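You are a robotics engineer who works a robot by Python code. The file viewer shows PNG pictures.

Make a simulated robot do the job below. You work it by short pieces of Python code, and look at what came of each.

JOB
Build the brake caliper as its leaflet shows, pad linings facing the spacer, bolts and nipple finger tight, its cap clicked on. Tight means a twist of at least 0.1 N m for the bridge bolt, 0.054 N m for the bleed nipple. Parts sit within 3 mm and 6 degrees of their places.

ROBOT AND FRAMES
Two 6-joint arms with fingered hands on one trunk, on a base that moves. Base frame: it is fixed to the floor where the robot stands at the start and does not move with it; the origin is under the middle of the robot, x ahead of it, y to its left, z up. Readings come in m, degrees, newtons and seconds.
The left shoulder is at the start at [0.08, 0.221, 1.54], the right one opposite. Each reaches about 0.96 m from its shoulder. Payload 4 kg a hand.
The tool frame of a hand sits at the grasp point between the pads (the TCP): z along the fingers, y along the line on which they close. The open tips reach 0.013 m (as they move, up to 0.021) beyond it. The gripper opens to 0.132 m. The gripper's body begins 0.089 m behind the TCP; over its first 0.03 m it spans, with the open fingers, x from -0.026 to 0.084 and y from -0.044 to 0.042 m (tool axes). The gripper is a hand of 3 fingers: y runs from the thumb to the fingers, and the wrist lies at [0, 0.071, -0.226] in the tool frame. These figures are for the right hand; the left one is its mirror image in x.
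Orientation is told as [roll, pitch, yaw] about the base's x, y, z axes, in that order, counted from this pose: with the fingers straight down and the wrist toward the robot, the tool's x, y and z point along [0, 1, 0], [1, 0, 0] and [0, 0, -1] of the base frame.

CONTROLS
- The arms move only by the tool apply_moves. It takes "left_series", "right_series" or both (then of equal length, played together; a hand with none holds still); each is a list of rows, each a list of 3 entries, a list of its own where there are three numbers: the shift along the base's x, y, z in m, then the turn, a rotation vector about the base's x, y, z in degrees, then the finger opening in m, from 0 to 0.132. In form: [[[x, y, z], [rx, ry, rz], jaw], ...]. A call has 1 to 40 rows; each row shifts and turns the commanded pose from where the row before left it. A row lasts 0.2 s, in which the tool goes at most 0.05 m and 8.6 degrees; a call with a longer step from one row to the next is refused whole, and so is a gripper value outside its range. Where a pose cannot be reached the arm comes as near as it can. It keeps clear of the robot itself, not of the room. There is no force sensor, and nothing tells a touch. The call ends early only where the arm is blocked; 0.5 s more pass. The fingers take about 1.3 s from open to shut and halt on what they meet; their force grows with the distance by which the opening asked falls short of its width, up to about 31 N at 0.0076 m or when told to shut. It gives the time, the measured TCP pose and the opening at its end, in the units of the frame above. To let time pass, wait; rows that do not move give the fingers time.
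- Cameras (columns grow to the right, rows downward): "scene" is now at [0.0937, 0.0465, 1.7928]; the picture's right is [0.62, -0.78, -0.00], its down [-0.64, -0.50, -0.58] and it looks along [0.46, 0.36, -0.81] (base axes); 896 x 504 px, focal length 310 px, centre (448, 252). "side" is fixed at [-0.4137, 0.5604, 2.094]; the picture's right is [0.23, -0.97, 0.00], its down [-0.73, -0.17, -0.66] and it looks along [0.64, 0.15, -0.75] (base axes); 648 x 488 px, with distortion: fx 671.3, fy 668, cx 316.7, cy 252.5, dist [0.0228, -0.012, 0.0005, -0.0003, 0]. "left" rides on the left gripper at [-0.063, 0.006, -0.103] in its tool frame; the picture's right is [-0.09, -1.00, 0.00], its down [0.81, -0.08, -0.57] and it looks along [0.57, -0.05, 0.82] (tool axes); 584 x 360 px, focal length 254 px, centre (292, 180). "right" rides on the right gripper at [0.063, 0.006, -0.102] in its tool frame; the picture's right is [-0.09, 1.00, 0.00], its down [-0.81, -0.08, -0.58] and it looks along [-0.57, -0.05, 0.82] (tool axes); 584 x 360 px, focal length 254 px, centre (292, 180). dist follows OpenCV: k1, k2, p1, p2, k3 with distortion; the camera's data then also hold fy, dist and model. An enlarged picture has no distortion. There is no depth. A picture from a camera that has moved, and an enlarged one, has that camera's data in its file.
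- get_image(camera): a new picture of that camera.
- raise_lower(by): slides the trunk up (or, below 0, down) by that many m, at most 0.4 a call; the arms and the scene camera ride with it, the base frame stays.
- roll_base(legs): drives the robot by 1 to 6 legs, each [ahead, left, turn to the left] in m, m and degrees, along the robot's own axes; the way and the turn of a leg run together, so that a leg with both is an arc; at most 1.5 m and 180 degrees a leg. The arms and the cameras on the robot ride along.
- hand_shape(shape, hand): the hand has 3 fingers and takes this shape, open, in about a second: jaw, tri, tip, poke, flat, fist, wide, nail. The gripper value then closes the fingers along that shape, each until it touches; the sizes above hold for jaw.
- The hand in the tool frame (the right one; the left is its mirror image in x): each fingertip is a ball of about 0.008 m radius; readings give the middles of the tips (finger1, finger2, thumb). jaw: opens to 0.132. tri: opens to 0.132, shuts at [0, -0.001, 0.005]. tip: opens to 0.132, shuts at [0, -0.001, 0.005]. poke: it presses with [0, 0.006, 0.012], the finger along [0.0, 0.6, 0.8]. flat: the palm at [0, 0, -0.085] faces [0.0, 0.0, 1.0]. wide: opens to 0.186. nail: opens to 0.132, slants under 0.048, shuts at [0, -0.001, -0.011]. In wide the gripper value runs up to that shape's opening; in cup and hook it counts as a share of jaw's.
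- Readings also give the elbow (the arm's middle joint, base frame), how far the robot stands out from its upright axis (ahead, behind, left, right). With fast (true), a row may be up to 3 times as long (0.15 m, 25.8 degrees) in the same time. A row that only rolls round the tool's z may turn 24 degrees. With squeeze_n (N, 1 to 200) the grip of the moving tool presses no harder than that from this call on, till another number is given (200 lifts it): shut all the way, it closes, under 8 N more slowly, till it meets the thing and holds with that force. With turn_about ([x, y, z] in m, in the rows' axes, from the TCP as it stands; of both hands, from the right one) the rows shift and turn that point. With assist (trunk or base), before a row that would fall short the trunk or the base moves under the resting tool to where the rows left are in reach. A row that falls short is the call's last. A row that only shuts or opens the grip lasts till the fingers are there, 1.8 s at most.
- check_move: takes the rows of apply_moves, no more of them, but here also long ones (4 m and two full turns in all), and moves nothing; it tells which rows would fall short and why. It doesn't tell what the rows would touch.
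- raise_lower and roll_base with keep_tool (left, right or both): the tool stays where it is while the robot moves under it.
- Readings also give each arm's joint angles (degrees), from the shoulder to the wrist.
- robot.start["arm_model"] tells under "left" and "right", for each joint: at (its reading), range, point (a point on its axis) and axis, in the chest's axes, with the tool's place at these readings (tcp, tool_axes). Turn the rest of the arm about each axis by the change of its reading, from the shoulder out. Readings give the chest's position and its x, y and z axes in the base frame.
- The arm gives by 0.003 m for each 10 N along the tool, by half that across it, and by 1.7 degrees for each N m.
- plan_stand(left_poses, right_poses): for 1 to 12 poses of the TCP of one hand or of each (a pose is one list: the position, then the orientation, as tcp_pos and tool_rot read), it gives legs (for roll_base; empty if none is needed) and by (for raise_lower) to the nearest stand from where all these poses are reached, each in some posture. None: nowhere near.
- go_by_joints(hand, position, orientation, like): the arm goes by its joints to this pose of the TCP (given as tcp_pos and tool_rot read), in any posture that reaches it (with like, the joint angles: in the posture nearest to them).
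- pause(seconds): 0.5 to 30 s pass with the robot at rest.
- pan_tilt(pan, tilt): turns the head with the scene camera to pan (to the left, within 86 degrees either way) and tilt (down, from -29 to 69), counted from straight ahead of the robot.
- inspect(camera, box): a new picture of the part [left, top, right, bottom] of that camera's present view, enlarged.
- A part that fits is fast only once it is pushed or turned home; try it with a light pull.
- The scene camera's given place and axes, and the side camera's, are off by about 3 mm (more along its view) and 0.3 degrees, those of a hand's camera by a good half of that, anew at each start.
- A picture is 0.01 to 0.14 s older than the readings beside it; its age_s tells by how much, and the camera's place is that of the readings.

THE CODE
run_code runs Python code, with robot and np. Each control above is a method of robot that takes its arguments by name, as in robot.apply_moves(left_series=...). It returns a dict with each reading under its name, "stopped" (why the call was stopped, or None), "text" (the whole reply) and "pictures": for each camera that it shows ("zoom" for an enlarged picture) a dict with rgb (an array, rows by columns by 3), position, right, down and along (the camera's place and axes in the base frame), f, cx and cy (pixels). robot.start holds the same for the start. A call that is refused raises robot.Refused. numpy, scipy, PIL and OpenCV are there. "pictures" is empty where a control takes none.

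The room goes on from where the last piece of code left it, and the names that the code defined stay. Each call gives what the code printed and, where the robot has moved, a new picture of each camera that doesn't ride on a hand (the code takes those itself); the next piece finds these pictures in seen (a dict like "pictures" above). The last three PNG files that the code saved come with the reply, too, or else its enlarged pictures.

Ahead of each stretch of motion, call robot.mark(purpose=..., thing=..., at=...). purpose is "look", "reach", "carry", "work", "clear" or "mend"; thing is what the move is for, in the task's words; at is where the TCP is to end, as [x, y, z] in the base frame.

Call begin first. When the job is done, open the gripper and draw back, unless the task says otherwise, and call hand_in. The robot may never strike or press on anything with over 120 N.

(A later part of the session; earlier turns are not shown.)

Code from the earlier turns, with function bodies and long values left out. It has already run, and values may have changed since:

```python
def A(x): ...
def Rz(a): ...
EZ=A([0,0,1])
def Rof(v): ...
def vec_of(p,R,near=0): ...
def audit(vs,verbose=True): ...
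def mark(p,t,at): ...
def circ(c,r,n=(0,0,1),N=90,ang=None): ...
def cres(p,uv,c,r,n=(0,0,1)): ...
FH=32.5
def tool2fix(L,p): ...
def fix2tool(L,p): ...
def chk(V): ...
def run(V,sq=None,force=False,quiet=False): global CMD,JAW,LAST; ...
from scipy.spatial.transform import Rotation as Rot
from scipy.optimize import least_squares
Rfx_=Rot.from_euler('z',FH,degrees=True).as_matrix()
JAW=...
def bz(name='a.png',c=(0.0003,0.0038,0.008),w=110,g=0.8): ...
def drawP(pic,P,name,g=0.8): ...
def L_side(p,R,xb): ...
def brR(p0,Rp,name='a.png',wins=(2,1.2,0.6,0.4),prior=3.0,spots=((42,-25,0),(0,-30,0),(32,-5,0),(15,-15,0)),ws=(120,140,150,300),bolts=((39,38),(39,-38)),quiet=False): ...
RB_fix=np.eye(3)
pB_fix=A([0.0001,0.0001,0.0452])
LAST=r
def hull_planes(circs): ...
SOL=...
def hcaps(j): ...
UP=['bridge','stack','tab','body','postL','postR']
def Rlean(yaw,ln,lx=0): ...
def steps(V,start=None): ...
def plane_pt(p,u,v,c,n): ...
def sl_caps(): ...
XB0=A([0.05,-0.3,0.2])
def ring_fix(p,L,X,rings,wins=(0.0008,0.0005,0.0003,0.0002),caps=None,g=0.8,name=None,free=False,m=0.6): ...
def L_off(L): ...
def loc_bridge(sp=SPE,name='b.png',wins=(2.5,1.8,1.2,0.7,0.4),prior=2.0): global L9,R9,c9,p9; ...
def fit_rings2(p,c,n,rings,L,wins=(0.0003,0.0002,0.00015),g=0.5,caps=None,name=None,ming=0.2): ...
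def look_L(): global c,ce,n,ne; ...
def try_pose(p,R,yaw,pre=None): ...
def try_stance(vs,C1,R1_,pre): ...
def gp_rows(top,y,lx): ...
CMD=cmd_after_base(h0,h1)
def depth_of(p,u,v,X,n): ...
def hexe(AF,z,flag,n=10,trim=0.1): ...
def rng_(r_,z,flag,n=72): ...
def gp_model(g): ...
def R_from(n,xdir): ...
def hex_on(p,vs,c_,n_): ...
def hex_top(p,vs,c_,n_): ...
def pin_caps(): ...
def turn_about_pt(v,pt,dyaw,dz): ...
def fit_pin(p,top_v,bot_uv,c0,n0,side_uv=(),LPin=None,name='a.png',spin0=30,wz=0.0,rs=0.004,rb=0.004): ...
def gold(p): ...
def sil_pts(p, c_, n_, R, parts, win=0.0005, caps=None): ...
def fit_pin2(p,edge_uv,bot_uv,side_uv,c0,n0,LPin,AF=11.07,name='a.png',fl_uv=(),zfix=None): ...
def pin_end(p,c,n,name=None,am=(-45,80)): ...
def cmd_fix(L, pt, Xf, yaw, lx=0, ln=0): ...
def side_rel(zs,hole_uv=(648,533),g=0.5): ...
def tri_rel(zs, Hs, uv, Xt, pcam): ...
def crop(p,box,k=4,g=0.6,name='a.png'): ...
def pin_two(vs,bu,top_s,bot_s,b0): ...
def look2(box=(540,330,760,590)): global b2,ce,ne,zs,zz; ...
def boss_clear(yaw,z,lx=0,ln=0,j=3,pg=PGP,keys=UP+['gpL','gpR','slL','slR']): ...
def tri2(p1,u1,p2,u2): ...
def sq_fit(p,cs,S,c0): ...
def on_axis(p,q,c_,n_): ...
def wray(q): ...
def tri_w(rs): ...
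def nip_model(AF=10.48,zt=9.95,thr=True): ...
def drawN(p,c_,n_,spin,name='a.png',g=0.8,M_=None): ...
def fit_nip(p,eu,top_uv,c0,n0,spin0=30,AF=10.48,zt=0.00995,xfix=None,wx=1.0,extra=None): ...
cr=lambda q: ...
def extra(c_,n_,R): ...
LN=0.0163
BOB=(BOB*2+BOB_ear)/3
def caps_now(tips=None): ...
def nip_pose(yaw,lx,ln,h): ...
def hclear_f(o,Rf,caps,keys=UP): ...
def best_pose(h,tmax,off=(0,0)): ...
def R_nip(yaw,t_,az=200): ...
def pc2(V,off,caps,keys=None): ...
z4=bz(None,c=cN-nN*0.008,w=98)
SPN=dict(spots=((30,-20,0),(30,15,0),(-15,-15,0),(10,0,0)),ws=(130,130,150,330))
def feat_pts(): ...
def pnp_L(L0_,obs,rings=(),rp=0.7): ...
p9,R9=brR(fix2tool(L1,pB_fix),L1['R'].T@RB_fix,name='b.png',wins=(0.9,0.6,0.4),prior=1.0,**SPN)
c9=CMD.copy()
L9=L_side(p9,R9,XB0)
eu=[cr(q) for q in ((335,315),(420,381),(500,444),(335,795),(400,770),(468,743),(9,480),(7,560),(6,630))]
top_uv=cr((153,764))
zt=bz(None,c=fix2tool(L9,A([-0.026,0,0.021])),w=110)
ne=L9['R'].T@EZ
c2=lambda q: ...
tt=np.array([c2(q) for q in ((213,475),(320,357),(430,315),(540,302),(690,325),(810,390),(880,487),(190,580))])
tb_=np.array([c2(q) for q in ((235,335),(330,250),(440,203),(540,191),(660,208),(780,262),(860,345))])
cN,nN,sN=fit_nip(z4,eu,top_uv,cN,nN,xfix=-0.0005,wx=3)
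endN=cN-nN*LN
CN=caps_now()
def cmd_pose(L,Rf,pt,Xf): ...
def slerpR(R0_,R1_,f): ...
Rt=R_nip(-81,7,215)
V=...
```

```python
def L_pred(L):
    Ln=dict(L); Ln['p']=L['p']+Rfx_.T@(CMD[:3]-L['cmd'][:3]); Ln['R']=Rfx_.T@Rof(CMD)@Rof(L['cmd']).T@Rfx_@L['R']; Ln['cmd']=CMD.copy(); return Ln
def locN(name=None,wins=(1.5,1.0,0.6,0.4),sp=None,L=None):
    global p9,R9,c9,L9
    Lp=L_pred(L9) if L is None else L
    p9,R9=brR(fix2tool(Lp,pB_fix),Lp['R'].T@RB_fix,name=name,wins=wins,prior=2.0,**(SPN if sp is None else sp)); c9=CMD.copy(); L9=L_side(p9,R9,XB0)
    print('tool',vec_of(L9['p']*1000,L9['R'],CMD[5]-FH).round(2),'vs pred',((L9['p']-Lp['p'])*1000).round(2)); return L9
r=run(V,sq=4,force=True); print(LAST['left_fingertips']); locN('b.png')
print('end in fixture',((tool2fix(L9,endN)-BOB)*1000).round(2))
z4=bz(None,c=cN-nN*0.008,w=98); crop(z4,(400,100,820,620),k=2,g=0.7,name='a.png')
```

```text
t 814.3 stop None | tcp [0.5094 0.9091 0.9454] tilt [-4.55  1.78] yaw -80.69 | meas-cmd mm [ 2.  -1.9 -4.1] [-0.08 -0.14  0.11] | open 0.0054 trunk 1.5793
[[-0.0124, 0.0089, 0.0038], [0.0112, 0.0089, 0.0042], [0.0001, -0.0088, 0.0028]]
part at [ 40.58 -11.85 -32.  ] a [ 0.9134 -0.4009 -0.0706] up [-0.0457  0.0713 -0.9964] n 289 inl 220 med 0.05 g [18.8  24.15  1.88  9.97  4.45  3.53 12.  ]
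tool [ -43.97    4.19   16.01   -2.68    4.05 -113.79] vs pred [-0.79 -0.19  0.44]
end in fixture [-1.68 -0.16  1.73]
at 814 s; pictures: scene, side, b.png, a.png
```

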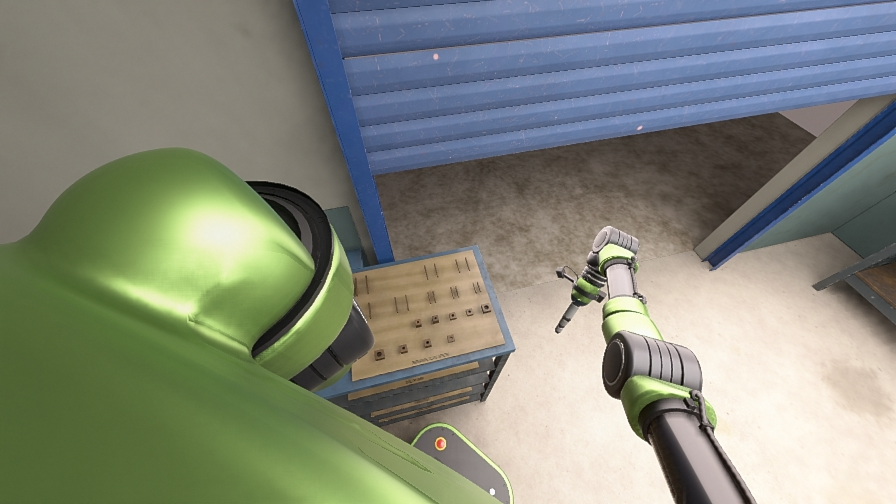

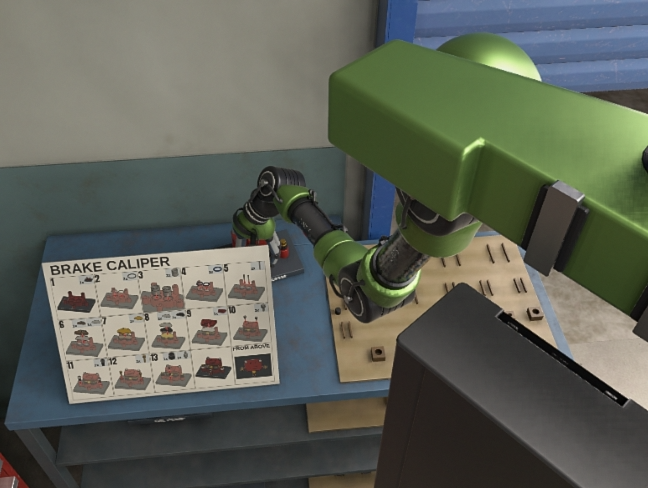

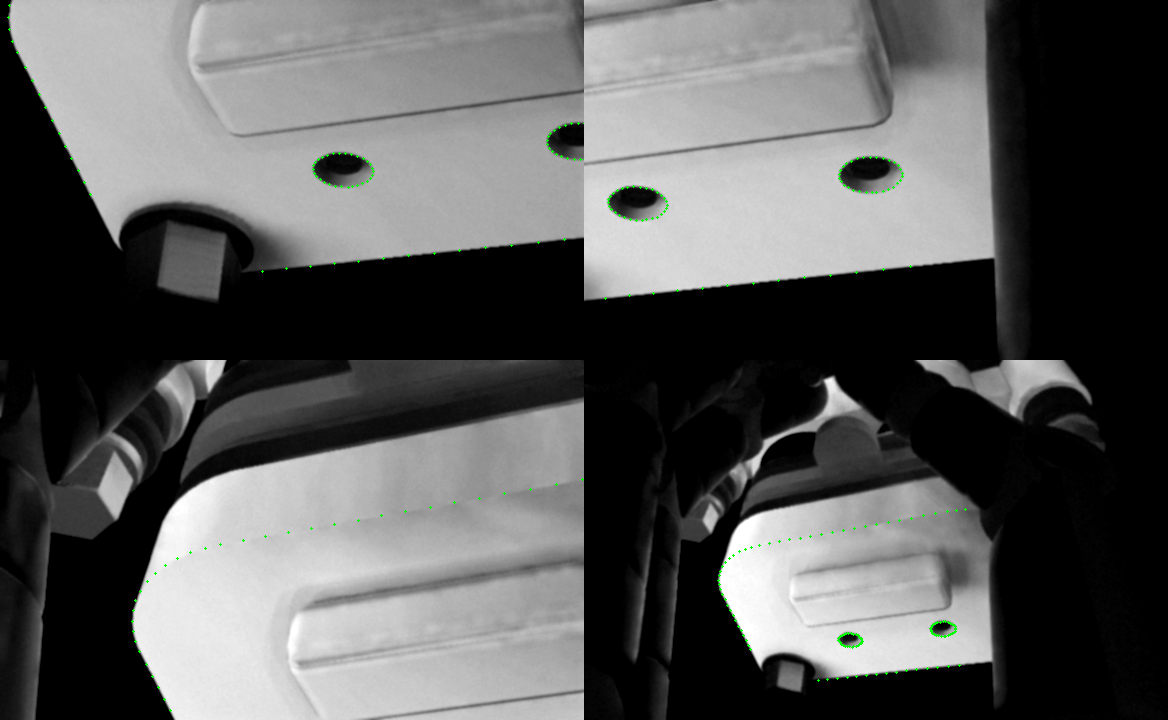

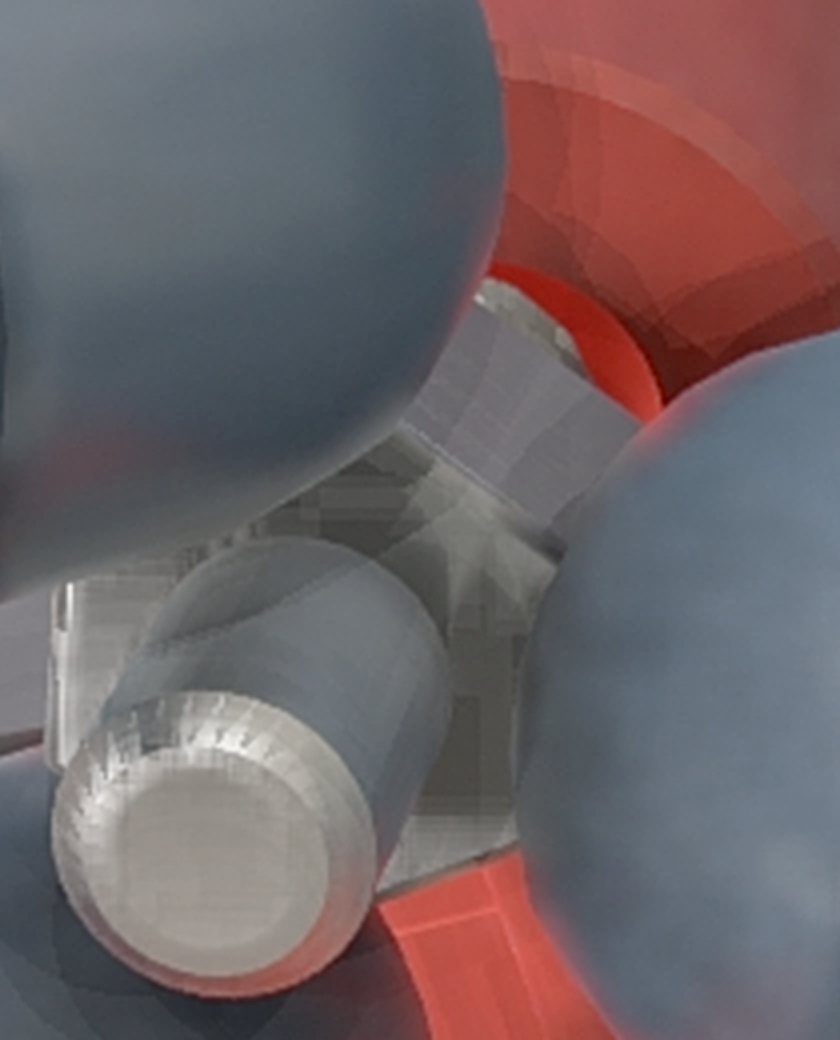

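```python
cr=lambda q:(400+q[0]/2-0.25,100+q[1]/2-0.25); ne=L9['R'].T@EZ
hole=np.array([cr(q) for q in ((492,262),(540,272),(590,298),(630,337),(658,385))]); rim=np.array([cr(q) for q in ((505,78),(600,97),(690,143),(770,210),(825,275))])
def boss_fit(p,hole,rim):
    s=least_squares(lambda x:np.r_[cres(p,hole,fix2tool(L9,BOB+[x[0],x[1],0]),0.00436,ne),cres(p,rim,fix2tool(L9,BOB+[x[0],x[1],0]),0.0089,ne)]*1e3,[0,0],x_scale=1e-3); print('boss shift',(s.x*1000).round(2),s.fun.round(2)); return BOB+np.r_[s.x,0]
Bn=boss_fit(z4,hole,rim)
eu=[cr(q) for q in ((402,430),(480,491),(552,550),(385,890),(450,867),(512,845),(54,600),(52,680),(50,750))]
hb=[cr(q) for q in ((476,300),(560,360),(640,420))]; tu=[cr(q) for q in ((487,280),(520,290),(560,325))]; top_uv=cr((207,862))
for xf in (None,-0.0008,-0.0003):
    c_,n_,s_=fit_nip(z4,eu,top_uv,cN,nN,xfix=xf,wx=3); print('   hex bottom res',np.round(extra(c_,n_,R_from(n_,[np.cos(np.radians(s_)),np.sin(np.radians(s_)),0])),2),'thread r',[round(np.linalg.norm(plane_pt(z4,*q,c_-n_*0.0155,n_)-(c_-n_*0.0155))*1000,2) for q in tu],'end rel',((tool2fix(L9,c_-n_*LN)-Bn)*1000).round(2))
c_,n_,s_=fit_nip(z4,eu,top_uv,cN,nN,xfix=-0.0005,wx=3)
R=R_from(n_,[np.cos(np.radians(s_)),np.sin(np.radians(s_)),0]); M_=np.vstack([nip_model(),rng_(3.5,-15.5,0,50)]); cb_=fix2tool(L9,Bn)
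drawP(z4,np.vstack([c_+M_[:,:3]@R.T/1000,circ(cb_,0.00436,ne,90),circ(cb_,0.0089,ne,120)]),'a.png',0.7)
```

```text
boss shift [0.35 0.02] [ 0.03  0.03  0.   -0.03 -0.01 -0.01  0.01 -0.07 -0.06  0.11]
hex top [-1.44  5.25  3.35] deg [-6.28  9.5 ] rms 0.042 spin 30.1
   hex bottom res [-0.12 -0.06 -0.06] thread r [np.float64(3.04), np.float64(3.23), np.float64(3.35)] end rel [-2.78  0.27  3.12]
hex top [-0.8   5.25  4.39] deg [-6.22  9.56] rms 0.062 spin 30.3
   hex bottom res [-0.02  0.05  0.06] thread r [np.float64(3.13), np.float64(3.33), np.float64(3.44)] end rel [-2.28 -0.    2.06]
hex top [-0.3   5.26  5.18] deg [-6.27  9.52] rms 0.097 spin 30.3
   hex bottom res [0.09 0.16 0.17] thread r [np.float64(3.26), np.float64(3.45), np.float64(3.55)] end rel [-1.88 -0.27  1.25]
hex top [-0.5   5.25  4.87] deg [-6.24  9.55] rms 0.082 spin 30.3
at 814 s; pictures: a.png
```

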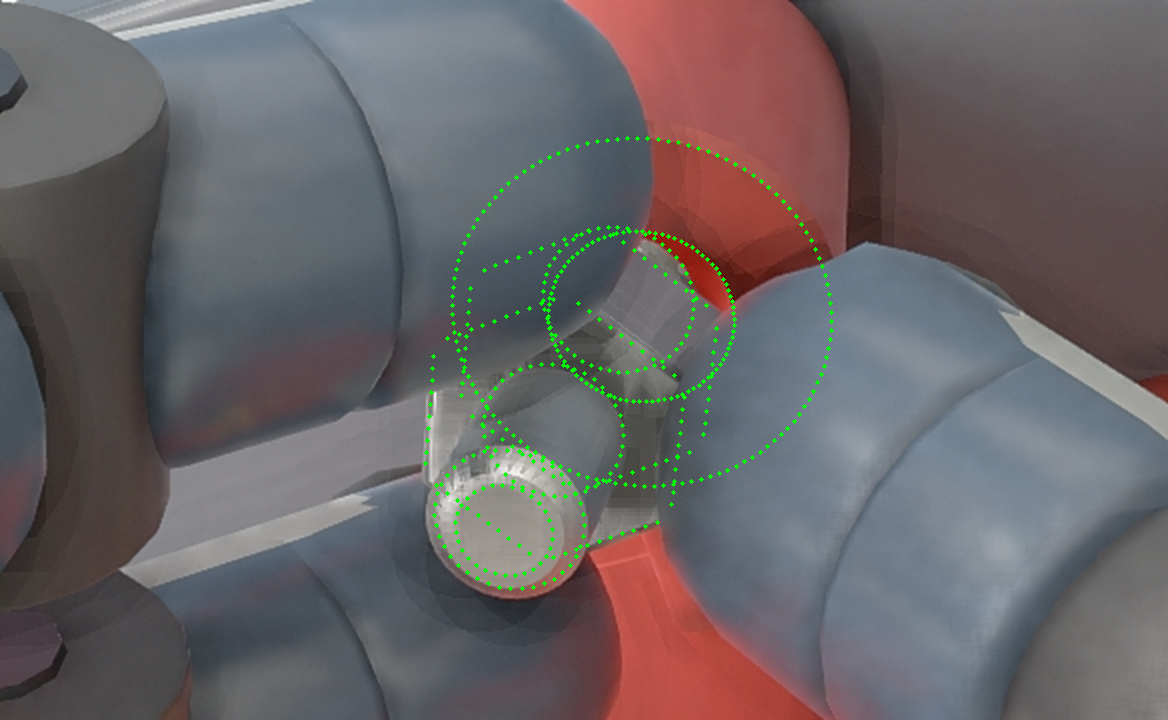

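```python
cN,nN,sN=c_,n_,s_; endN=cN-nN*LN; CN=caps_now(); R0n=L9['R']; print('tilt now',np.degrees((R0n@nN)[:2]).round(1))
Rt=R_nip(-80.5,4.5,215)
V=np.array([np.r_[cmd_pose(L9,slerpR(R0n,Rt,f),endN,Bn+A([a_,0,h_])/1000),JAW] for f,a_,h_ in ((0,-0.7,1.1),(0,0.0,0.6),(0.15,0.1,-0.3),(0.55,0.1,-1.4),(1,0.1,-2.5))])
print((V[:,:3]-CMD[:3]).round(4),chk(V),pc2(V,L_off(L9),CN,UP))
r=run(V,sq=4,force=True); print(LAST['left_fingertips']); locN()
print('end in fixture',((tool2fix(L9,endN)-Bn)*1000).round(2))
z4=bz(None,c=cN-nN*0.008,w=98); crop(z4,(400,100,820,620),k=2,g=0.7,name='a.png')
```

```text
tilt now [-5.6 -3.6]
[[ 0.001   0.0009 -0.0005]
 [ 0.0016  0.0012 -0.001 ]
 [ 0.0018  0.0014 -0.0019]
 [ 0.0019  0.0017 -0.003 ]
 [ 0.002   0.0019 -0.0042]] ok [(0.5, 'f2', 'tab'), (0.4, 'f2', 'tab'), (0.8, 'f2', 'tab'), (0.3, 'tp', 'bridge'), (-0.3, 'tp', 'bridge')]
t 815.7 stop None | tcp [0.5113 0.9121 0.9419] tilt [-6.34  2.51] yaw -79.88 | meas-cmd mm [ 1.9 -0.8 -3.4] [ 0.05 -0.33  0.11] | open 0.0043 trunk 1.5793
[[-0.0124, 0.0089, 0.0038], [0.0112, 0.0089, 0.0042], [0.0001, -0.0088, 0.0028]]
part at [ 37.11  -7.75 -36.66] a [ 0.9176 -0.3856 -0.097 ] up [-0.0645  0.0962 -0.9933] n 268 inl 189 med 0.053 g [18.8  24.15  1.88  9.97  4.45  3.53 12.  ]
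tool [ -40.49    5.22   11.93   -3.64    5.57 -112.97] vs pred [0.73 0.47 0.11]
end in fixture [ 0.93  0.53 -2.41]
at 816 s; pictures: scene, side, a.png
```

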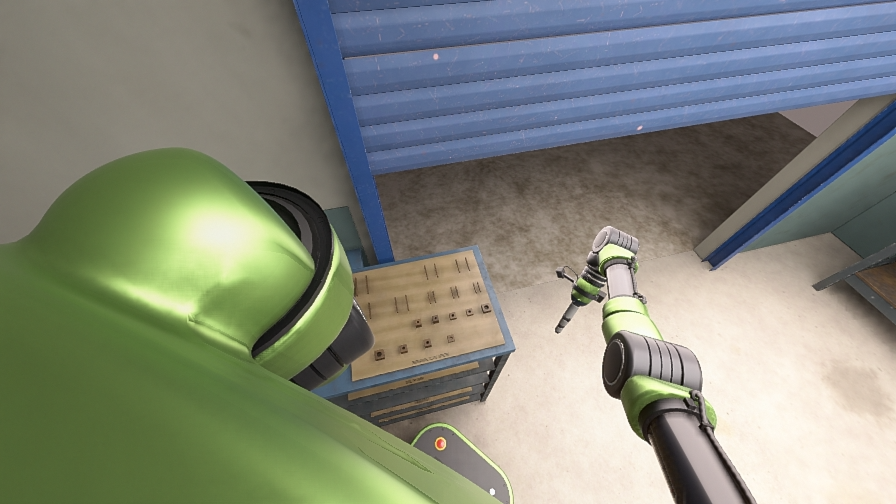

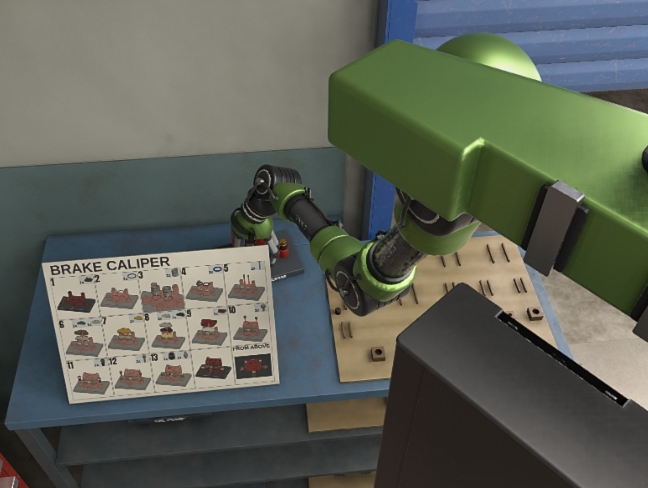

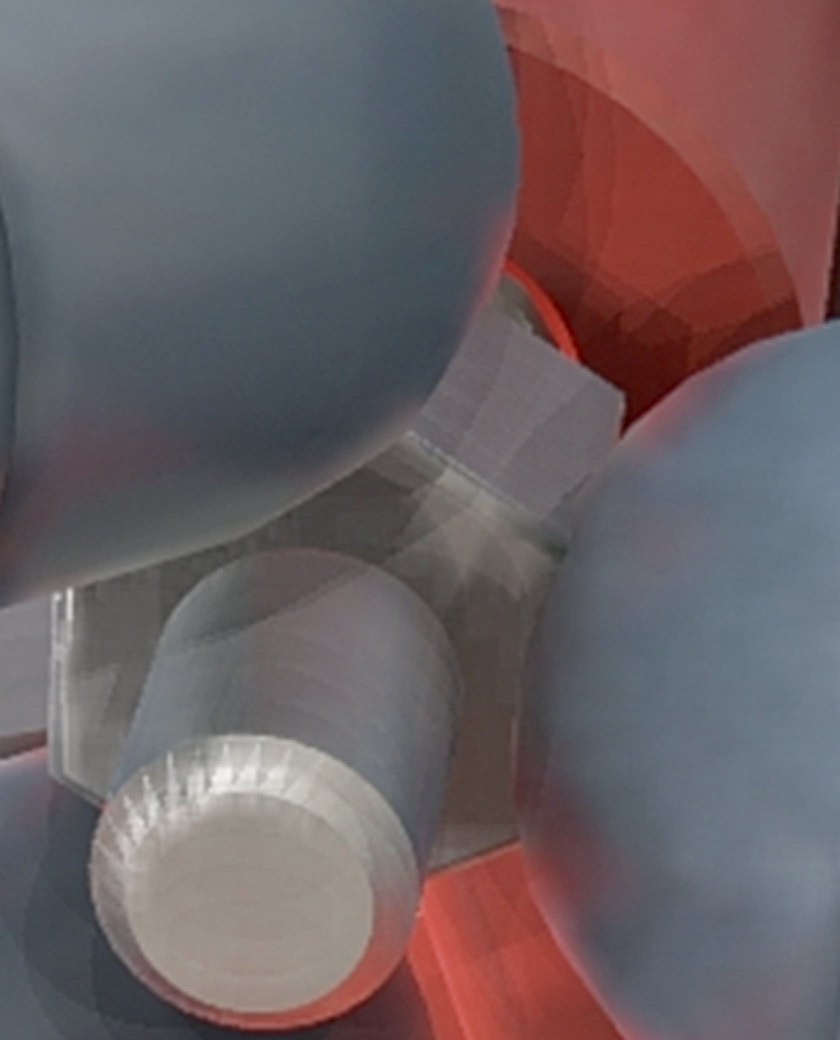

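```python
ne=L9['R'].T@EZ
hole=np.array([cr(q) for q in ((510,260),(535,282),(560,315),(578,358))]); rim=np.array([cr(q) for q in ((512,48),(600,90),(680,152),(750,235),(800,325))])
Bn2=boss_fit(z4,hole,rim)
eu=[cr(q) for q in ((410,440),(490,499),(562,555),(428,873),(470,858),(515,842),(58,600),(55,680),(54,760),(70,782),(100,802))]
hb=[cr(q) for q in ((494,305),(560,354),(620,395))]; top_uv=cr((250,901))
for xf in (None,-0.0008,-0.0003,0.0002):
    c_,n_,s_=fit_nip(z4,eu,top_uv,cN,nN,xfix=xf,wx=3); print('   hex bottom res',np.round(extra(c_,n_,R_from(n_,[np.cos(np.radians(s_)),np.sin(np.radians(s_)),0])),2),'end rel',((tool2fix(L9,c_-n_*LN)-Bn2)*1000).round(2),'top rel',((tool2fix(L9,c_)-Bn2)*1000).round(2),'tilt',np.degrees((L9['R']@n_)[:2]).round(1))
```

```text
boss shift [0.62 0.18] [ 0.03 -0.03 -0.11 -0.21  0.08 -0.01 -0.05  0.03  0.29]
hex top [-1.47  5.14  3.04] deg [-3.18  5.14] rms 0.052 spin 29.3
   hex bottom res [ 0.04 -0.03 -0.03] end rel [-1.31  0.14 -0.6 ] top rel [-1.14  0.18 15.69] tilt [0.6 0.1]
hex top [-0.8   5.15  4.1 ] deg [-3.19  5.06] rms 0.071 spin 29.3
   hex bottom res [0.19 0.11 0.1 ] end rel [-0.82 -0.22 -1.69] top rel [-0.63 -0.16 14.6 ] tilt [0.6 0.2]
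hex top [-0.3   5.16  4.89] deg [-3.19  5.  ] rms 0.102 spin 29.1
   hex bottom res [0.3  0.21 0.2 ] end rel [-0.45 -0.49 -2.51] top rel [-0.26 -0.41 13.79] tilt [0.7 0.3]
hex top [0.2  5.17 5.67] deg [-3.22  4.93] rms 0.138 spin 29.3
   hex bottom res [0.41 0.33 0.33] end rel [-0.07 -0.76 -3.32] top rel [ 0.12 -0.66 12.98] tilt [0.7 0.3]
at 816 s; pictures: none, as the robot has not moved
```

```python
BN=(Bn*2+Bn2)/3+A([-0.0002,-0.0001,0]); print(BN)
cN,nN,sN=fit_nip(z4,eu,top_uv,cN,nN,xfix=-0.0006,wx=3); CN=caps_now(); gp_=A([-0.0003,0.0051,0.0040])
print('grip point rel boss',((tool2fix(L9,gp_)-BN)*1000).round(2),hclear_f(L9['p']*1000,L9['R'],CN).items().__class__, sorted([(round(v,1),k) for k,v in hclear_f(L9['p']*1000,L9['R'],CN).items()])[:4])
def grip_clear(yaw,lx,ln,h,caps=None,gp=None):
    Rf=Rlean(yaw-FH,ln,lx); cl=hclear_f((BN+[0,0,h/1000])*1000-Rf@(gp_ if gp is None else gp)*1000,Rf,CN if caps is None else caps); k=min(cl,key=cl.get); return (round(cl[k],1),k[0])
for lx,ln in ((-5,3.5),(-4,0),(0,0),(0,-4),(3,-4)):
    print(lx,ln)
    for h in (14,12,10,8.5): print('  ',h,[(y,)+grip_clear(y,lx,ln,h) for y in (-95,-90,-85,-80,-75,-70,-65,-60)])
```

```text
[-0.0434  0.0005 -0.0062]
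hex top [-0.6   5.16  4.42] deg [-3.19  5.04] rms 0.083 spin 29.2
grip point rel boss [ 0.24 -0.09 14.67] <class 'dict_items'> [(np.float64(-0.6), ('tp', 'bridge')), (np.float64(-0.2), ('tm', 'stack')), (np.float64(-0.1), ('tm', 'bridge')), (np.float64(0.4), ('tu', 'bridge'))]
-5 3.5
   14 [(-95, np.float64(-11.0), 'tm'), (-90, np.float64(-7.8), 'tp'), (-85, np.float64(-4.0), 'tp'), (-80, np.float64(0.0), 'tp'), (-75, np.float64(0.2), 'f2'), (-70, np.float64(-0.9), 'f2'), (-65, np.float64(-2.0), 'f2'), (-60, np.float64(-3.2), 'f2')]
   12 [(-95, np.float64(-12.1), 'tp'), (-90, np.float64(-8.8), 'tp'), (-85, np.float64(-4.6), 'tp'), (-80, np.float64(-0.4), 'tp'), (-75, np.float64(1.4), 'f2'), (-70, np.float64(0.3), 'f2'), (-65, np.float64(-0.8), 'f2'), (-60, np.float64(-2.1), 'f2')]
   10 [(-95, np.float64(-13.5), 'tp'), (-90, np.float64(-9.1), 'tp'), (-85, np.float64(-4.7), 'tp'), (-80, np.float64(-0.5), 'tp'), (-75, np.float64(1.3), 'f2'), (-70, np.float64(0.6), 'f2'), (-65, np.float64(0.0), 'f2'), (-60, np.float64(-0.9), 'f2')]
   8.5 [(-95, np.float64(-13.5), 'tp'), (-90, np.float64(-9.1), 'tp'), (-85, np.float64(-4.7), 'tp'), (-80, np.float64(-0.5), 'tp'), (-75, np.float64(1.3), 'f2'), (-70, np.float64(0.6), 'f2'), (-65, np.float64(-0.1), 'f2'), (-60, np.float64(-0.6), 'f2')]
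-4 0
   14 [(-95, np.float64(-8.8), 'tm'), (-90, np.float64(-5.4), 'tp'), (-85, np.float64(-1.7), 'tp'), (-80, np.float64(1.0), 'f2'), (-75, np.float64(0.0), 'f2'), (-70, np.float64(-1.0), 'f2'), (-65, np.float64(-2.1), 'f2'), (-60, np.float64(-3.2), 'f2')]
   12 [(-95, np.float64(-10.0), 'tp'), (-90, np.float64(-6.3), 'tp'), (-85, np.float64(-2.3), 'tp'), (-80, np.float64(1.9), 'tp'), (-75, np.float64(1.2), 'f2'), (-70, np.float64(0.2), 'f2'), (-65, np.float64(-0.9), 'f2'), (-60, np.float64(-2.0), 'f2')]
   10 [(-95, np.float64(-11.1), 'tp'), (-90, np.float64(-6.8), 'tp'), (-85, np.float64(-2.6), 'tp'), (-80, np.float64(1.6), 'tp'), (-75, np.float64(1.4), 'f2'), (-70, np.float64(0.7), 'f2'), (-65, np.float64(0.1), 'f2'), (-60, np.float64(-0.9), 'f2')]
   8.5 [(-95, np.float64(-11.2), 'tp'), (-90, np.float64(-6.9), 'tp'), (-85, np.float64(-2.6), 'tp'), (-80, np.float64(1.6), 'tp'), (-75, np.float64(1.3), 'f2'), (-70, np.float64(0.6), 'f2'), (-65, np.float64(-0.1), 'f2'), (-60, np.float64(-0.6), 'f2')]
0 0
   14 [(-95, np.float64(-8.4), 'tm'), (-90, np.float64(-4.8), 'tm'), (-85, np.float64(-1.1), 'tm'), (-80, np.float64(1.5), 'f2'), (-75, np.float64(0.6), 'f2'), (-70, np.float64(-0.4), 'f2'), (-65, np.float64(-1.4), 'f2'), (-60, np.float64(-2.5), 'f2')]
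   12 [(-95, np.float64(-8.6), 'tm'), (-90, np.float64(-5.0), 'tp'), (-85, np.float64(-1.7), 'tp'), (-80, np.float64(1.9), 'tp'), (-75, np.float64(1.8), 'f2'), (-70, np.float64(0.9), 'f2'), (-65, np.float64(-0.1), 'f2'), (-60, np.float64(-1.2), 'f2')]
   10 [(-95, np.float64(-9.1), 'tp'), (-90, np.float64(-6.2), 'tp'), (-85, np.float64(-2.6), 'tp'), (-80, np.float64(1.3), 'tp'), (-75, np.float64(1.4), 'f2'), (-70, np.float64(0.7), 'f2'), (-65, np.float64(0.1), 'f2'), (-60, np.float64(-0.5), 'f2')]
   8.5 [(-95, np.float64(-10.4), 'tp'), (-90, np.float64(-6.9), 'tp'), (-85, np.float64(-3.0), 'tp'), (-80, np.float64(0.9), 'tp'), (-75, np.float64(1.3), 'f2'), (-70, np.float64(0.6), 'f2'), (-65, np.float64(-0.1), 'f2'), (-60, np.float64(-0.6), 'f2')]
0 -4
   14 [(-95, np.float64(-5.8), 'tm'), (-90, np.float64(-2.2), 'tm'), (-85, np.float64(1.3), 'tm'), (-80, np.float64(1.0), 'f2'), (-75, np.float64(0.1), 'f2'), (-70, np.float64(-0.8), 'f2'), (-65, np.float64(-1.8), 'f2'), (-60, np.float64(-2.8), 'f2')]
   12 [(-95, np.float64(-5.8), 'tm'), (-90, np.float64(-2.5), 'tp'), (-85, np.float64(1.0), 'tp'), (-80, np.float64(2.4), 'f2'), (-75, np.float64(1.5), 'f2'), (-70, np.float64(0.5), 'f2'), (-65, np.float64(-0.4), 'f2'), (-60, np.float64(-1.5), 'f2')]
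   10 [(-95, np.float64(-7.1), 'tp'), (-90, np.float64(-3.5), 'tp'), (-85, np.float64(0.3), 'tp'), (-80, np.float64(2.3), 'f2'), (-75, np.float64(1.5), 'f2'), (-70, np.float64(0.9), 'f2'), (-65, np.float64(0.3), 'f2'), (-60, np.float64(-0.3), 'f2')]
   8.5 [(-95, np.float64(-7.9), 'tp'), (-90, np.float64(-4.0), 'tp'), (-85, np.float64(-0.0), 'tp'), (-80, np.float64(2.1), 'f2'), (-75, np.float64(1.3), 'f2'), (-70, np.float64(0.6), 'f2'), (-65, np.float64(-0.0), 'f2'), (-60, np.float64(-0.5), 'f2')]
3 -4
   14 [(-95, np.float64(-4.9), 'tm'), (-90, np.float64(-1.6), 'tm'), (-85, np.float64(1.6), 't'), (-80, np.float64(1.3), 'f2'), (-75, np.float64(0.5), 'f2'), (-70, np.float64(-0.4), 'f2'), (-65, np.float64(-1.4), 'f2'), (-60, np.float64(-2.3), 'f2')]
   12 [(-95, np.float64(-5.3), 'tm'), (-90, np.float64(-1.8), 'tm'), (-85, np.float64(1.7), 'tm'), (-80, np.float64(2.8), 'f2'), (-75, np.float64(1.9), 'f2'), (-70, np.float64(1.0), 'f2'), (-65, np.float64(0.1), 'f2'), (-60, np.float64(-1.0), 'f2')]
   10 [(-95, np.float64(-5.3), 'tm'), (-90, np.float64(-2.3), 'tp'), (-85, np.float64(1.1), 'tp'), (-80, np.float64(2.2), 'f2'), (-75, np.float64(1.5), 'f2'), (-70, np.float64(0.8), 'f2'), (-65, np.float64(0.2), 'f2'), (-60, np.float64(-0.3), 'f2')]
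   8.5 [(-95, np.float64(-6.4), 'tp'), (-90, np.float64(-3.1), 'tp'), (-85, np.float64(0.5), 'tp'), (-80, np.float64(2.0), 'f2'), (-75, np.float64(1.3), 'f2'), (-70, np.float64(0.6), 'f2'), (-65, np.float64(-0.0), 'f2'), (-60, np.float64(-0.6), 'f2')]
at 816 s; pictures: none, as the robot has not moved
```

```python
R0n=L9['R']; Rt=Rlean(-82.5-FH,-1.5,-2.5)
V=np.array([np.r_[cmd_pose(L9,slerpR(R0n,Rt,f),gp_,BN+A([0,0,h_])/1000),JAW] for f,h_ in ((0.2,14.1),(0.5,13.2),(0.8,12.2),(1,11.5))])
print((V[:,:3]-CMD[:3]).round(4),V[:,3:6],chk(V),pc2(V,L_off(L9),CN,UP))
mark('work','bleed nipple',V[-1]); r=run(V,sq=4,force=True); print(LAST['left_fingertips']); locN()
print('grip point rel boss',((tool2fix(L9,gp_)-BN)*1000).round(2))
z4=bz(None,c=cN-nN*0.008,w=98); crop(z4,(400,100,820,620),k=2,g=0.7,name='a.png')
```

```text
[[-0.0003 -0.0001 -0.0005]
 [-0.0003 -0.0002 -0.0013]
 [-0.0003 -0.0002 -0.0022]
 [-0.0004 -0.0003 -0.0028]] [[ -5.6224   1.9411 -80.4097]
 [ -4.4803   0.5851 -81.0309]
 [ -3.3526  -0.7829 -81.6515]
 [ -2.6089  -1.7014 -82.0651]] ok [(0.0, 'tp', 'bridge'), (0.3, 'tp', 'bridge'), (0.7, 'tp', 'bridge'), (1.0, 'tp', 'bridge')]
t 816.8 stop None | tcp [0.5117 0.913  0.9408] tilt [-2.81 -1.51] yaw -81.87 | meas-cmd mm [ 2.6  0.3 -1.6] [-0.21  0.19  0.19] | open 0.0033 trunk 1.5793
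[[-0.0124, 0.0089, 0.0038], [0.0113, 0.0087, 0.0059], [0.0001, -0.0093, 0.0047]]
part at [ 39.85 -10.82 -34.75] a [ 0.9075 -0.4201 -0.005 ] up [ 0.0189  0.0525 -0.9984] n 291 inl 229 med 0.052 g [18.8  24.15  1.88  9.97  4.45  3.53 12.  ]
tool [ -40.78    5.09   10.32   -3.19    0.28 -114.85] vs pred [ 0.18 -0.1   1.24]
grip point rel boss [ 0.15 -0.13 12.79]
at 817 s; pictures: scene, side, a.png
```

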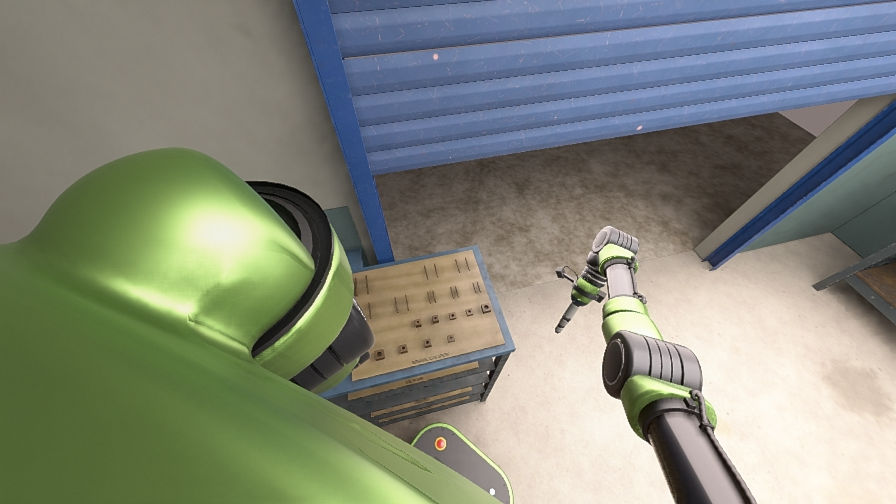

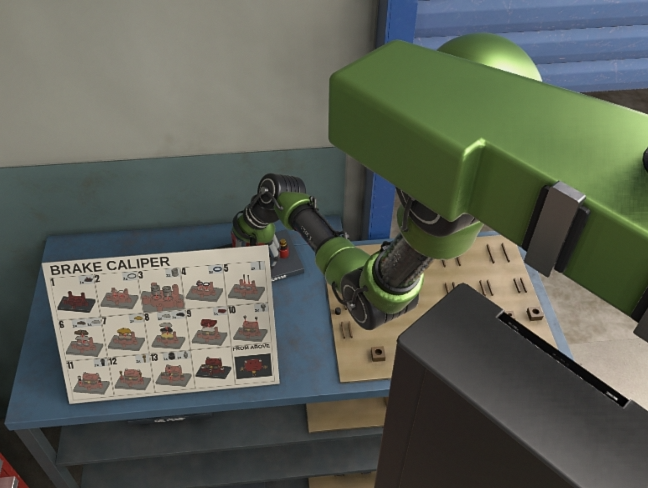

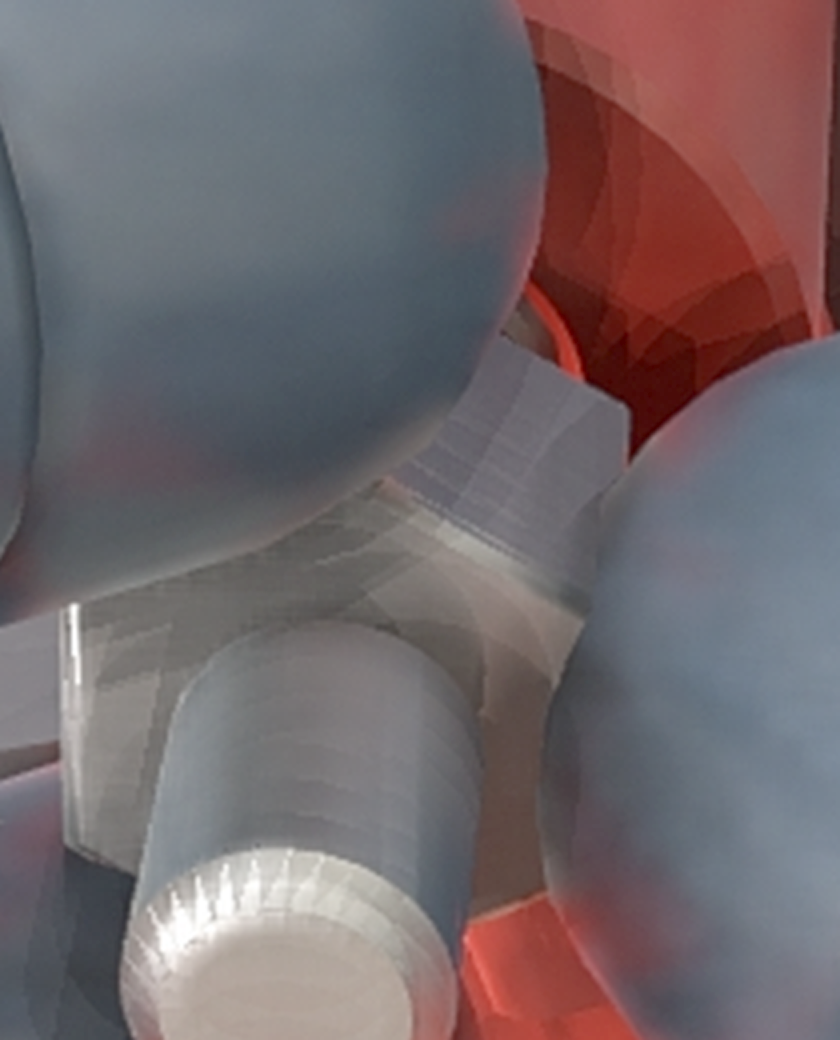

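```python
ne=L9['R'].T@EZ; z4=bz(None,c=cN-nN*0.004,w=98); 
def nip_overlay(p,h,spin_f,name='a.png',g=0.7,B=None):
    B=BN if B is None else B; a=np.radians(spin_f); Rn=Rz(spin_f); M_=np.vstack([nip_model(),rng_(4.36,-h*1000,0,60),rng_(8.9,-h*1000,0,100)])
    drawP(p,np.array([fix2tool(L9,B+[0,0,h]+Rn@m[:3]/1000) for m in M_]),name,g)
sp_f=np.degrees(np.arctan2(*(L9['R']@R_from(ne,[np.cos(np.radians(sN)),np.sin(np.radians(sN)),0])[:,0])[[1,0]])); print(sp_f)
nip_overlay(z4,0.0143,sp_f)
```

```text
-54.01898261307228
at 817 s; pictures: a.png
```

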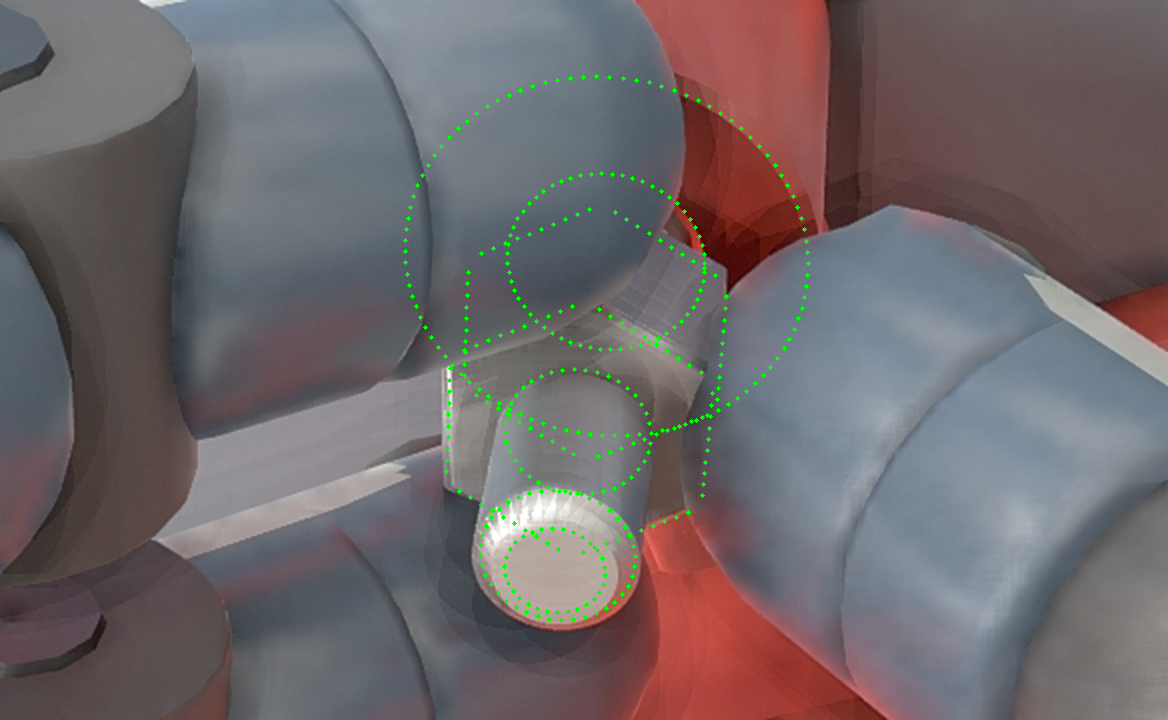

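```python
HN=0.0143
def set_nip(h):
    SOL['hex']=(hull_planes([(BN[0]*1000,BN[1]*1000,5.7)]),-6.2+h*1000-8,-6.2+h*1000); SOL['tube']=(hull_planes([(BN[0]*1000,BN[1]*1000,3.0)]),-6.2,-6.2+h*1000+10)
set_nip(HN); ENV=[k for k in SOL if k not in ('hex','tube')]
def thumb_b(j): return A([0.4,-9-j/2+1.3,4.0])
def roll_pose(az,r_,z_,yaw,j,lx=0,ln=0):
    Rf=Rlean(yaw-FH,ln,lx); return np.r_[BN[:2]*1000+r_*A([np.cos(np.radians(az)),np.sin(np.radians(az))]),z_]-Rf@thumb_b(j),Rf
for z_ in (4.5,1.8):
  for yaw,j,lx,ln in ((-57,132,0,0),(-57,100,0,0),(-57,70,0,0),(-70,132,0,0),(-70,100,0,0),(-70,70,0,0),(-80,100,0,0),(-65,100,0,-6),(-65,132,0,-6)):
    out=[]
    for az in (300,290,280,260,180,100,80,70,60):
        cl=hclear_f(*roll_pose(az,14.3,z_,yaw,j,lx,ln),hcaps(j),[k for k in ENV if k!='boss']); k=min(cl,key=cl.get); out.append('%d:%.1f%s'%(az,cl[k],k[0]+'-'+k[1][:3]))
    print(z_,yaw,j,lx,ln,' '.join(out))
print(SOL['body'][0].shape,[ (k,-(SOL[k][0][np.argmin(SOL[k][0][:,0])][2])) for k in ('body','stack','bridge','tab')])
```

```text
4.5 -57 132 0 0 300:-1.3td-tab 290:1.0td-tab 280:3.2td-tab 260:7.2td-tab 180:15.3td-tab 100:7.8td-tab 80:3.8td-tab 70:1.6td-tab 60:-0.7td-tab
4.5 -57 100 0 0 300:-3.5td-tab 290:-1.1td-tab 280:1.3td-tab 260:5.7td-tab 180:15.4td-tab 100:9.4td-tab 80:5.6td-tab 70:3.5td-tab 60:1.3td-tab
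4.5 -57 70 0 0 300:-5.1td-tab 290:-2.6td-tab 280:-0.1td-tab 260:4.6td-tab 180:15.9td-tab 100:11.2t-tab 80:7.6t-tab 70:5.5t-tab 60:3.3t-tab
4.5 -70 132 0 0 300:-1.4td-tab 290:0.9td-tab 280:3.1td-tab 260:7.2td-tab 180:15.3td-tab 100:7.8td-tab 80:3.8td-tab 70:1.7td-tab 60:-0.7td-tab
4.5 -70 100 0 0 300:-4.1td-tab 290:-1.7td-tab 280:0.6td-tab 260:5.0td-tab 180:14.7td-tab 100:8.8td-tab 80:5.1td-tab 70:3.1td-tab 60:0.8td-tab
4.5 -70 70 0 0 300:-6.3td-tab 290:-3.8td-tab 280:-1.3td-tab 260:3.2tm-tab 180:14.5td-tab 100:10.2td-tab 80:6.8td-tab 70:4.8td-tab 60:2.7td-tab
4.5 -80 100 0 0 300:-4.5td-tab 290:-2.1td-tab 280:0.2td-tab 260:4.6td-tab 180:14.2td-tab 100:8.4td-tab 80:4.7td-tab 70:2.6td-tab 60:0.4td-tab
4.5 -65 100 0 -6 300:-2.4td-tab 290:0.0td-tab 280:2.5td-tab 260:6.9td-tab 180:17.0td-tab 100:10.8td-tab 80:7.0td-tab 70:4.7td-tab 60:2.5td-tab
4.5 -65 132 0 -6 300:-0.0td-tab 290:2.4td-tab 280:4.7td-tab 260:8.9td-tab 180:17.4td-tab 100:9.7td-tab 80:5.6td-tab 70:3.3td-tab 60:1.0td-tab
1.8 -57 132 0 0 300:-1.8td-tab 290:0.6td-tab 280:2.9td-tab 260:7.0td-tab 180:15.1td-tab 100:7.6td-tab 80:3.5td-tab 70:1.2td-tab 60:-1.1td-tab
1.8 -57 100 0 0 300:-3.7td-tab 290:-1.2td-tab 280:1.2td-tab 260:5.6tm-tab 180:15.4td-tab 100:9.3td-tab 80:5.6td-tab 70:3.4td-tab 60:1.2td-tab
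1.8 -57 70 0 0 300:-5.3tm-tab 290:-2.8tm-tab 280:-0.4tm-tab 260:4.3tm-tab 180:15.9td-tab 100:11.3td-tab 80:7.6f2-ear 70:5.7td-tab 60:3.5td-tab
1.8 -70 132 0 0 300:-1.9td-tab 290:0.5td-tab 280:2.8td-tab 260:6.9td-tab 180:15.1td-tab 100:7.6td-tab 80:3.5td-tab 70:1.3td-tab 60:-1.1td-tab
1.8 -70 100 0 0 300:-4.3td-tab 290:-1.9tm-tab 280:0.5tm-tab 260:4.9tm-tab 180:14.7td-tab 100:8.8td-tab 80:5.1td-tab 70:3.0td-tab 60:0.7td-tab
1.8 -70 70 0 0 300:-6.8tm-tab 290:-4.3tm-tab 280:-1.8tm-tab 260:2.8tm-tab 180:14.5tm-tab 100:10.2td-tab 80:6.8td-tab 70:4.8td-tab 60:2.7td-tab
1.8 -80 100 0 0 300:-4.7td-tab 290:-2.3tm-tab 280:0.0tm-tab 260:4.4tm-tab 180:14.1tm-tab 100:8.3td-tab 80:4.6td-tab 70:2.6td-tab 60:0.3td-tab
1.8 -65 100 0 -6 300:-2.5td-tab 290:-0.0td-tab 280:2.4td-tab 260:6.9td-tab 180:16.9td-tab 100:10.8td-tab 80:6.9td-tab 70:4.7td-tab 60:2.4td-tab
1.8 -65 132 0 -6 300:-0.4td-tab 290:2.1td-tab 280:4.4td-tab 260:8.7td-tab 180:17.3td-tab 100:9.5td-tab 80:5.4td-tab 70:3.1td-tab 60:0.7td-tab
(52, 3) [('body', np.float64(23.0)), ('stack', np.float64(17.0)), ('bridge', np.float64(16.92)), ('tab', np.float64(31.83169965131145))]
at 817 s; pictures: none, as the robot has not moved
```

```python
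tf=tool2fix(L9,(A(LAST['left_fingertips'][2])+[0.0004,0.0013,0]))-BN; print('thumb now r',np.hypot(*tf[:2])*1000,'az',np.degrees(np.arctan2(tf[1],tf[0])),'z',(tf[2]+BN[2])*1000)
def roll_cmd(az,r_,z_,yaw,j,lx=0,ln=0,L=None):
    L=L9 if L is None else L; o,Rf=roll_pose(az,r_,z_,yaw,j,lx,ln); return np.r_[cmd_pose(L,Rf,np.zeros(3),o/1000),j/1000]
def rep(W,lead=0.0,j0=None):
    js=np.r_[JAW*1000 if j0 is None else j0,[w[4] for w in W]]; out=[]
    for i,w in enumerate(W):
        o,Rf=roll_pose(*w); jj=np.interp(i+1+lead,np.arange(len(js)),js); cl=hclear_f(o,Rf,hcaps(jj),[k for k in ENV]); k=min(cl,key=cl.get); c2_=hclear_f(o,Rf,hcaps(jj),['hex','tube']); k2=min(c2_,key=c2_.get)
        out.append('%.1f%s-%s/%.1f%s'%(cl[k],k[0],k[1][:3],c2_[k2],k2[0]))
    return ' '.join(out)
W=[(69,15.5,7.0,-82,9,-2.5,-1.5),(72,17,7.0,-81,16,-2,-2),(80,18,7,-80,22,-1.5,-2.5),(95,19,7,-79,28,-1,-3),(118,20.5,6.5,-77,36,-0.5,-3),(145,22.5,6,-74,50,0,-3),(168,24,5.5,-71,67,0,-3),(186,24,5,-68,85,0,-3),(203,24,4.5,-66,103,0,-3),(220,23,4.5,-65,119,0,-3),(238,22,4.5,-65,130,0,-3),(256,20.5,4.5,-65,132,0,-3),(272,19.3,4.5,-65,132,0,-3),(280,18.5,4.5,-65,132,0,-3)]
for ld in (0,0.8,-0.8): print(ld,rep(W,ld))
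Lf=dict(L9); Lf['cmd']=L9['cmd'].copy(); Lf['p']=L9['p']-A([0,0,0.0012])
V=np.array([roll_cmd(*w,L=Lf) for w in W]); print(V.round(4),steps(V),audit(V),chk(V))
```

```text
thumb now r 13.031846753319185 az 60.701124630389685 z 5.2171294570184585
0 3.5tp-bri/0.2f2 5.1tm-sta/1.8t 6.6t-bos/2.9t 7.1t-bos/4.0t 7.6t-bos/5.6t 8.4t-bos/7.7t 9.0t-bos/9.2t 8.6t-bos/9.1t 8.1t-bos/9.0t 7.3t-bos/8.0t 6.5t-bos/7.0t 5.4t-bos/5.3t 4.6t-bos/4.0t 4.2t-bos/3.1t
0.8 3.4tm-sta/2.2f2 5.0tm-sta/4.2t 7.9t-bod/5.2t 9.0t-bos/6.9t 10.6t-bos/9.7t 10.8t-bos/10.6t 9.9t-bos/10.1t 8.0t-bos/8.2t 6.2t-bos/6.5t 5.1t-bos/5.1t 6.0t-bos/6.3t 5.4t-bos/5.3t 4.6t-bos/4.0t 4.2t-bos/3.1t
-0.8 3.0tp-bri/-2.8t 4.9t-bos/-0.9t 5.4t-bos/0.6t 5.9t-bos/1.9t 6.3t-bos/3.6t 7.5t-bos/6.6t 9.8t-bos/10.1t 10.9t-bos/11.6t 11.8t-bos/13.0t 11.4t-bos/12.7t 9.7t-bos/10.9t 6.0t-bos/6.1t 4.6t-bos/4.0t 4.2t-bos/3.1t
[[  0.5074   0.9106   0.9448  -2.0343  -2.0597 -81.7477   0.009 ]
 [  0.507    0.9084   0.9448  -1.4261  -2.5106 -80.7502   0.016 ]
 [  0.5051   0.9056   0.9448  -0.8029  -2.9409 -79.7482   0.022 ]
 [  0.5013   0.9011   0.9447  -0.1651  -3.3501 -78.7419   0.028 ]
 [  0.4967   0.8924   0.944    0.4394  -3.2415 -76.73     0.036 ]
 [  0.4953   0.8768   0.9433   1.0893  -3.0761 -73.718    0.05  ]
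 [  0.4997   0.8599   0.9428   1.2488  -3.0149 -70.718    0.067 ]
 [  0.5088   0.8457   0.9423   1.4049  -2.9454 -67.718    0.085 ]
 [  0.5193   0.8333   0.9418   1.5069  -2.8946 -65.718    0.103 ]
 [  0.5303   0.8243   0.9418   1.5571  -2.8679 -64.718    0.119 ]
 [  0.5397   0.8193   0.9418   1.5571  -2.8679 -64.718    0.13  ]
 [  0.5464   0.8209   0.9418   1.5571  -2.8679 -64.718    0.132 ]
 [  0.5509   0.8245   0.9418   1.5571  -2.8679 -64.718    0.132 ]
 [  0.5524   0.8267   0.9418   1.5571  -2.8679 -64.718    0.132 ]] (np.float64(0.0175), np.float64(3.07)) {'joint': (30.767, 0), 'elbow': (76.31, 13), 'leaf': (0.032, 0), 'camleaf': (0.05, 5), 'post': (0.068, 13), 'wall': (0.116, 13)} ok
at 817 s; pictures: scene, side
```

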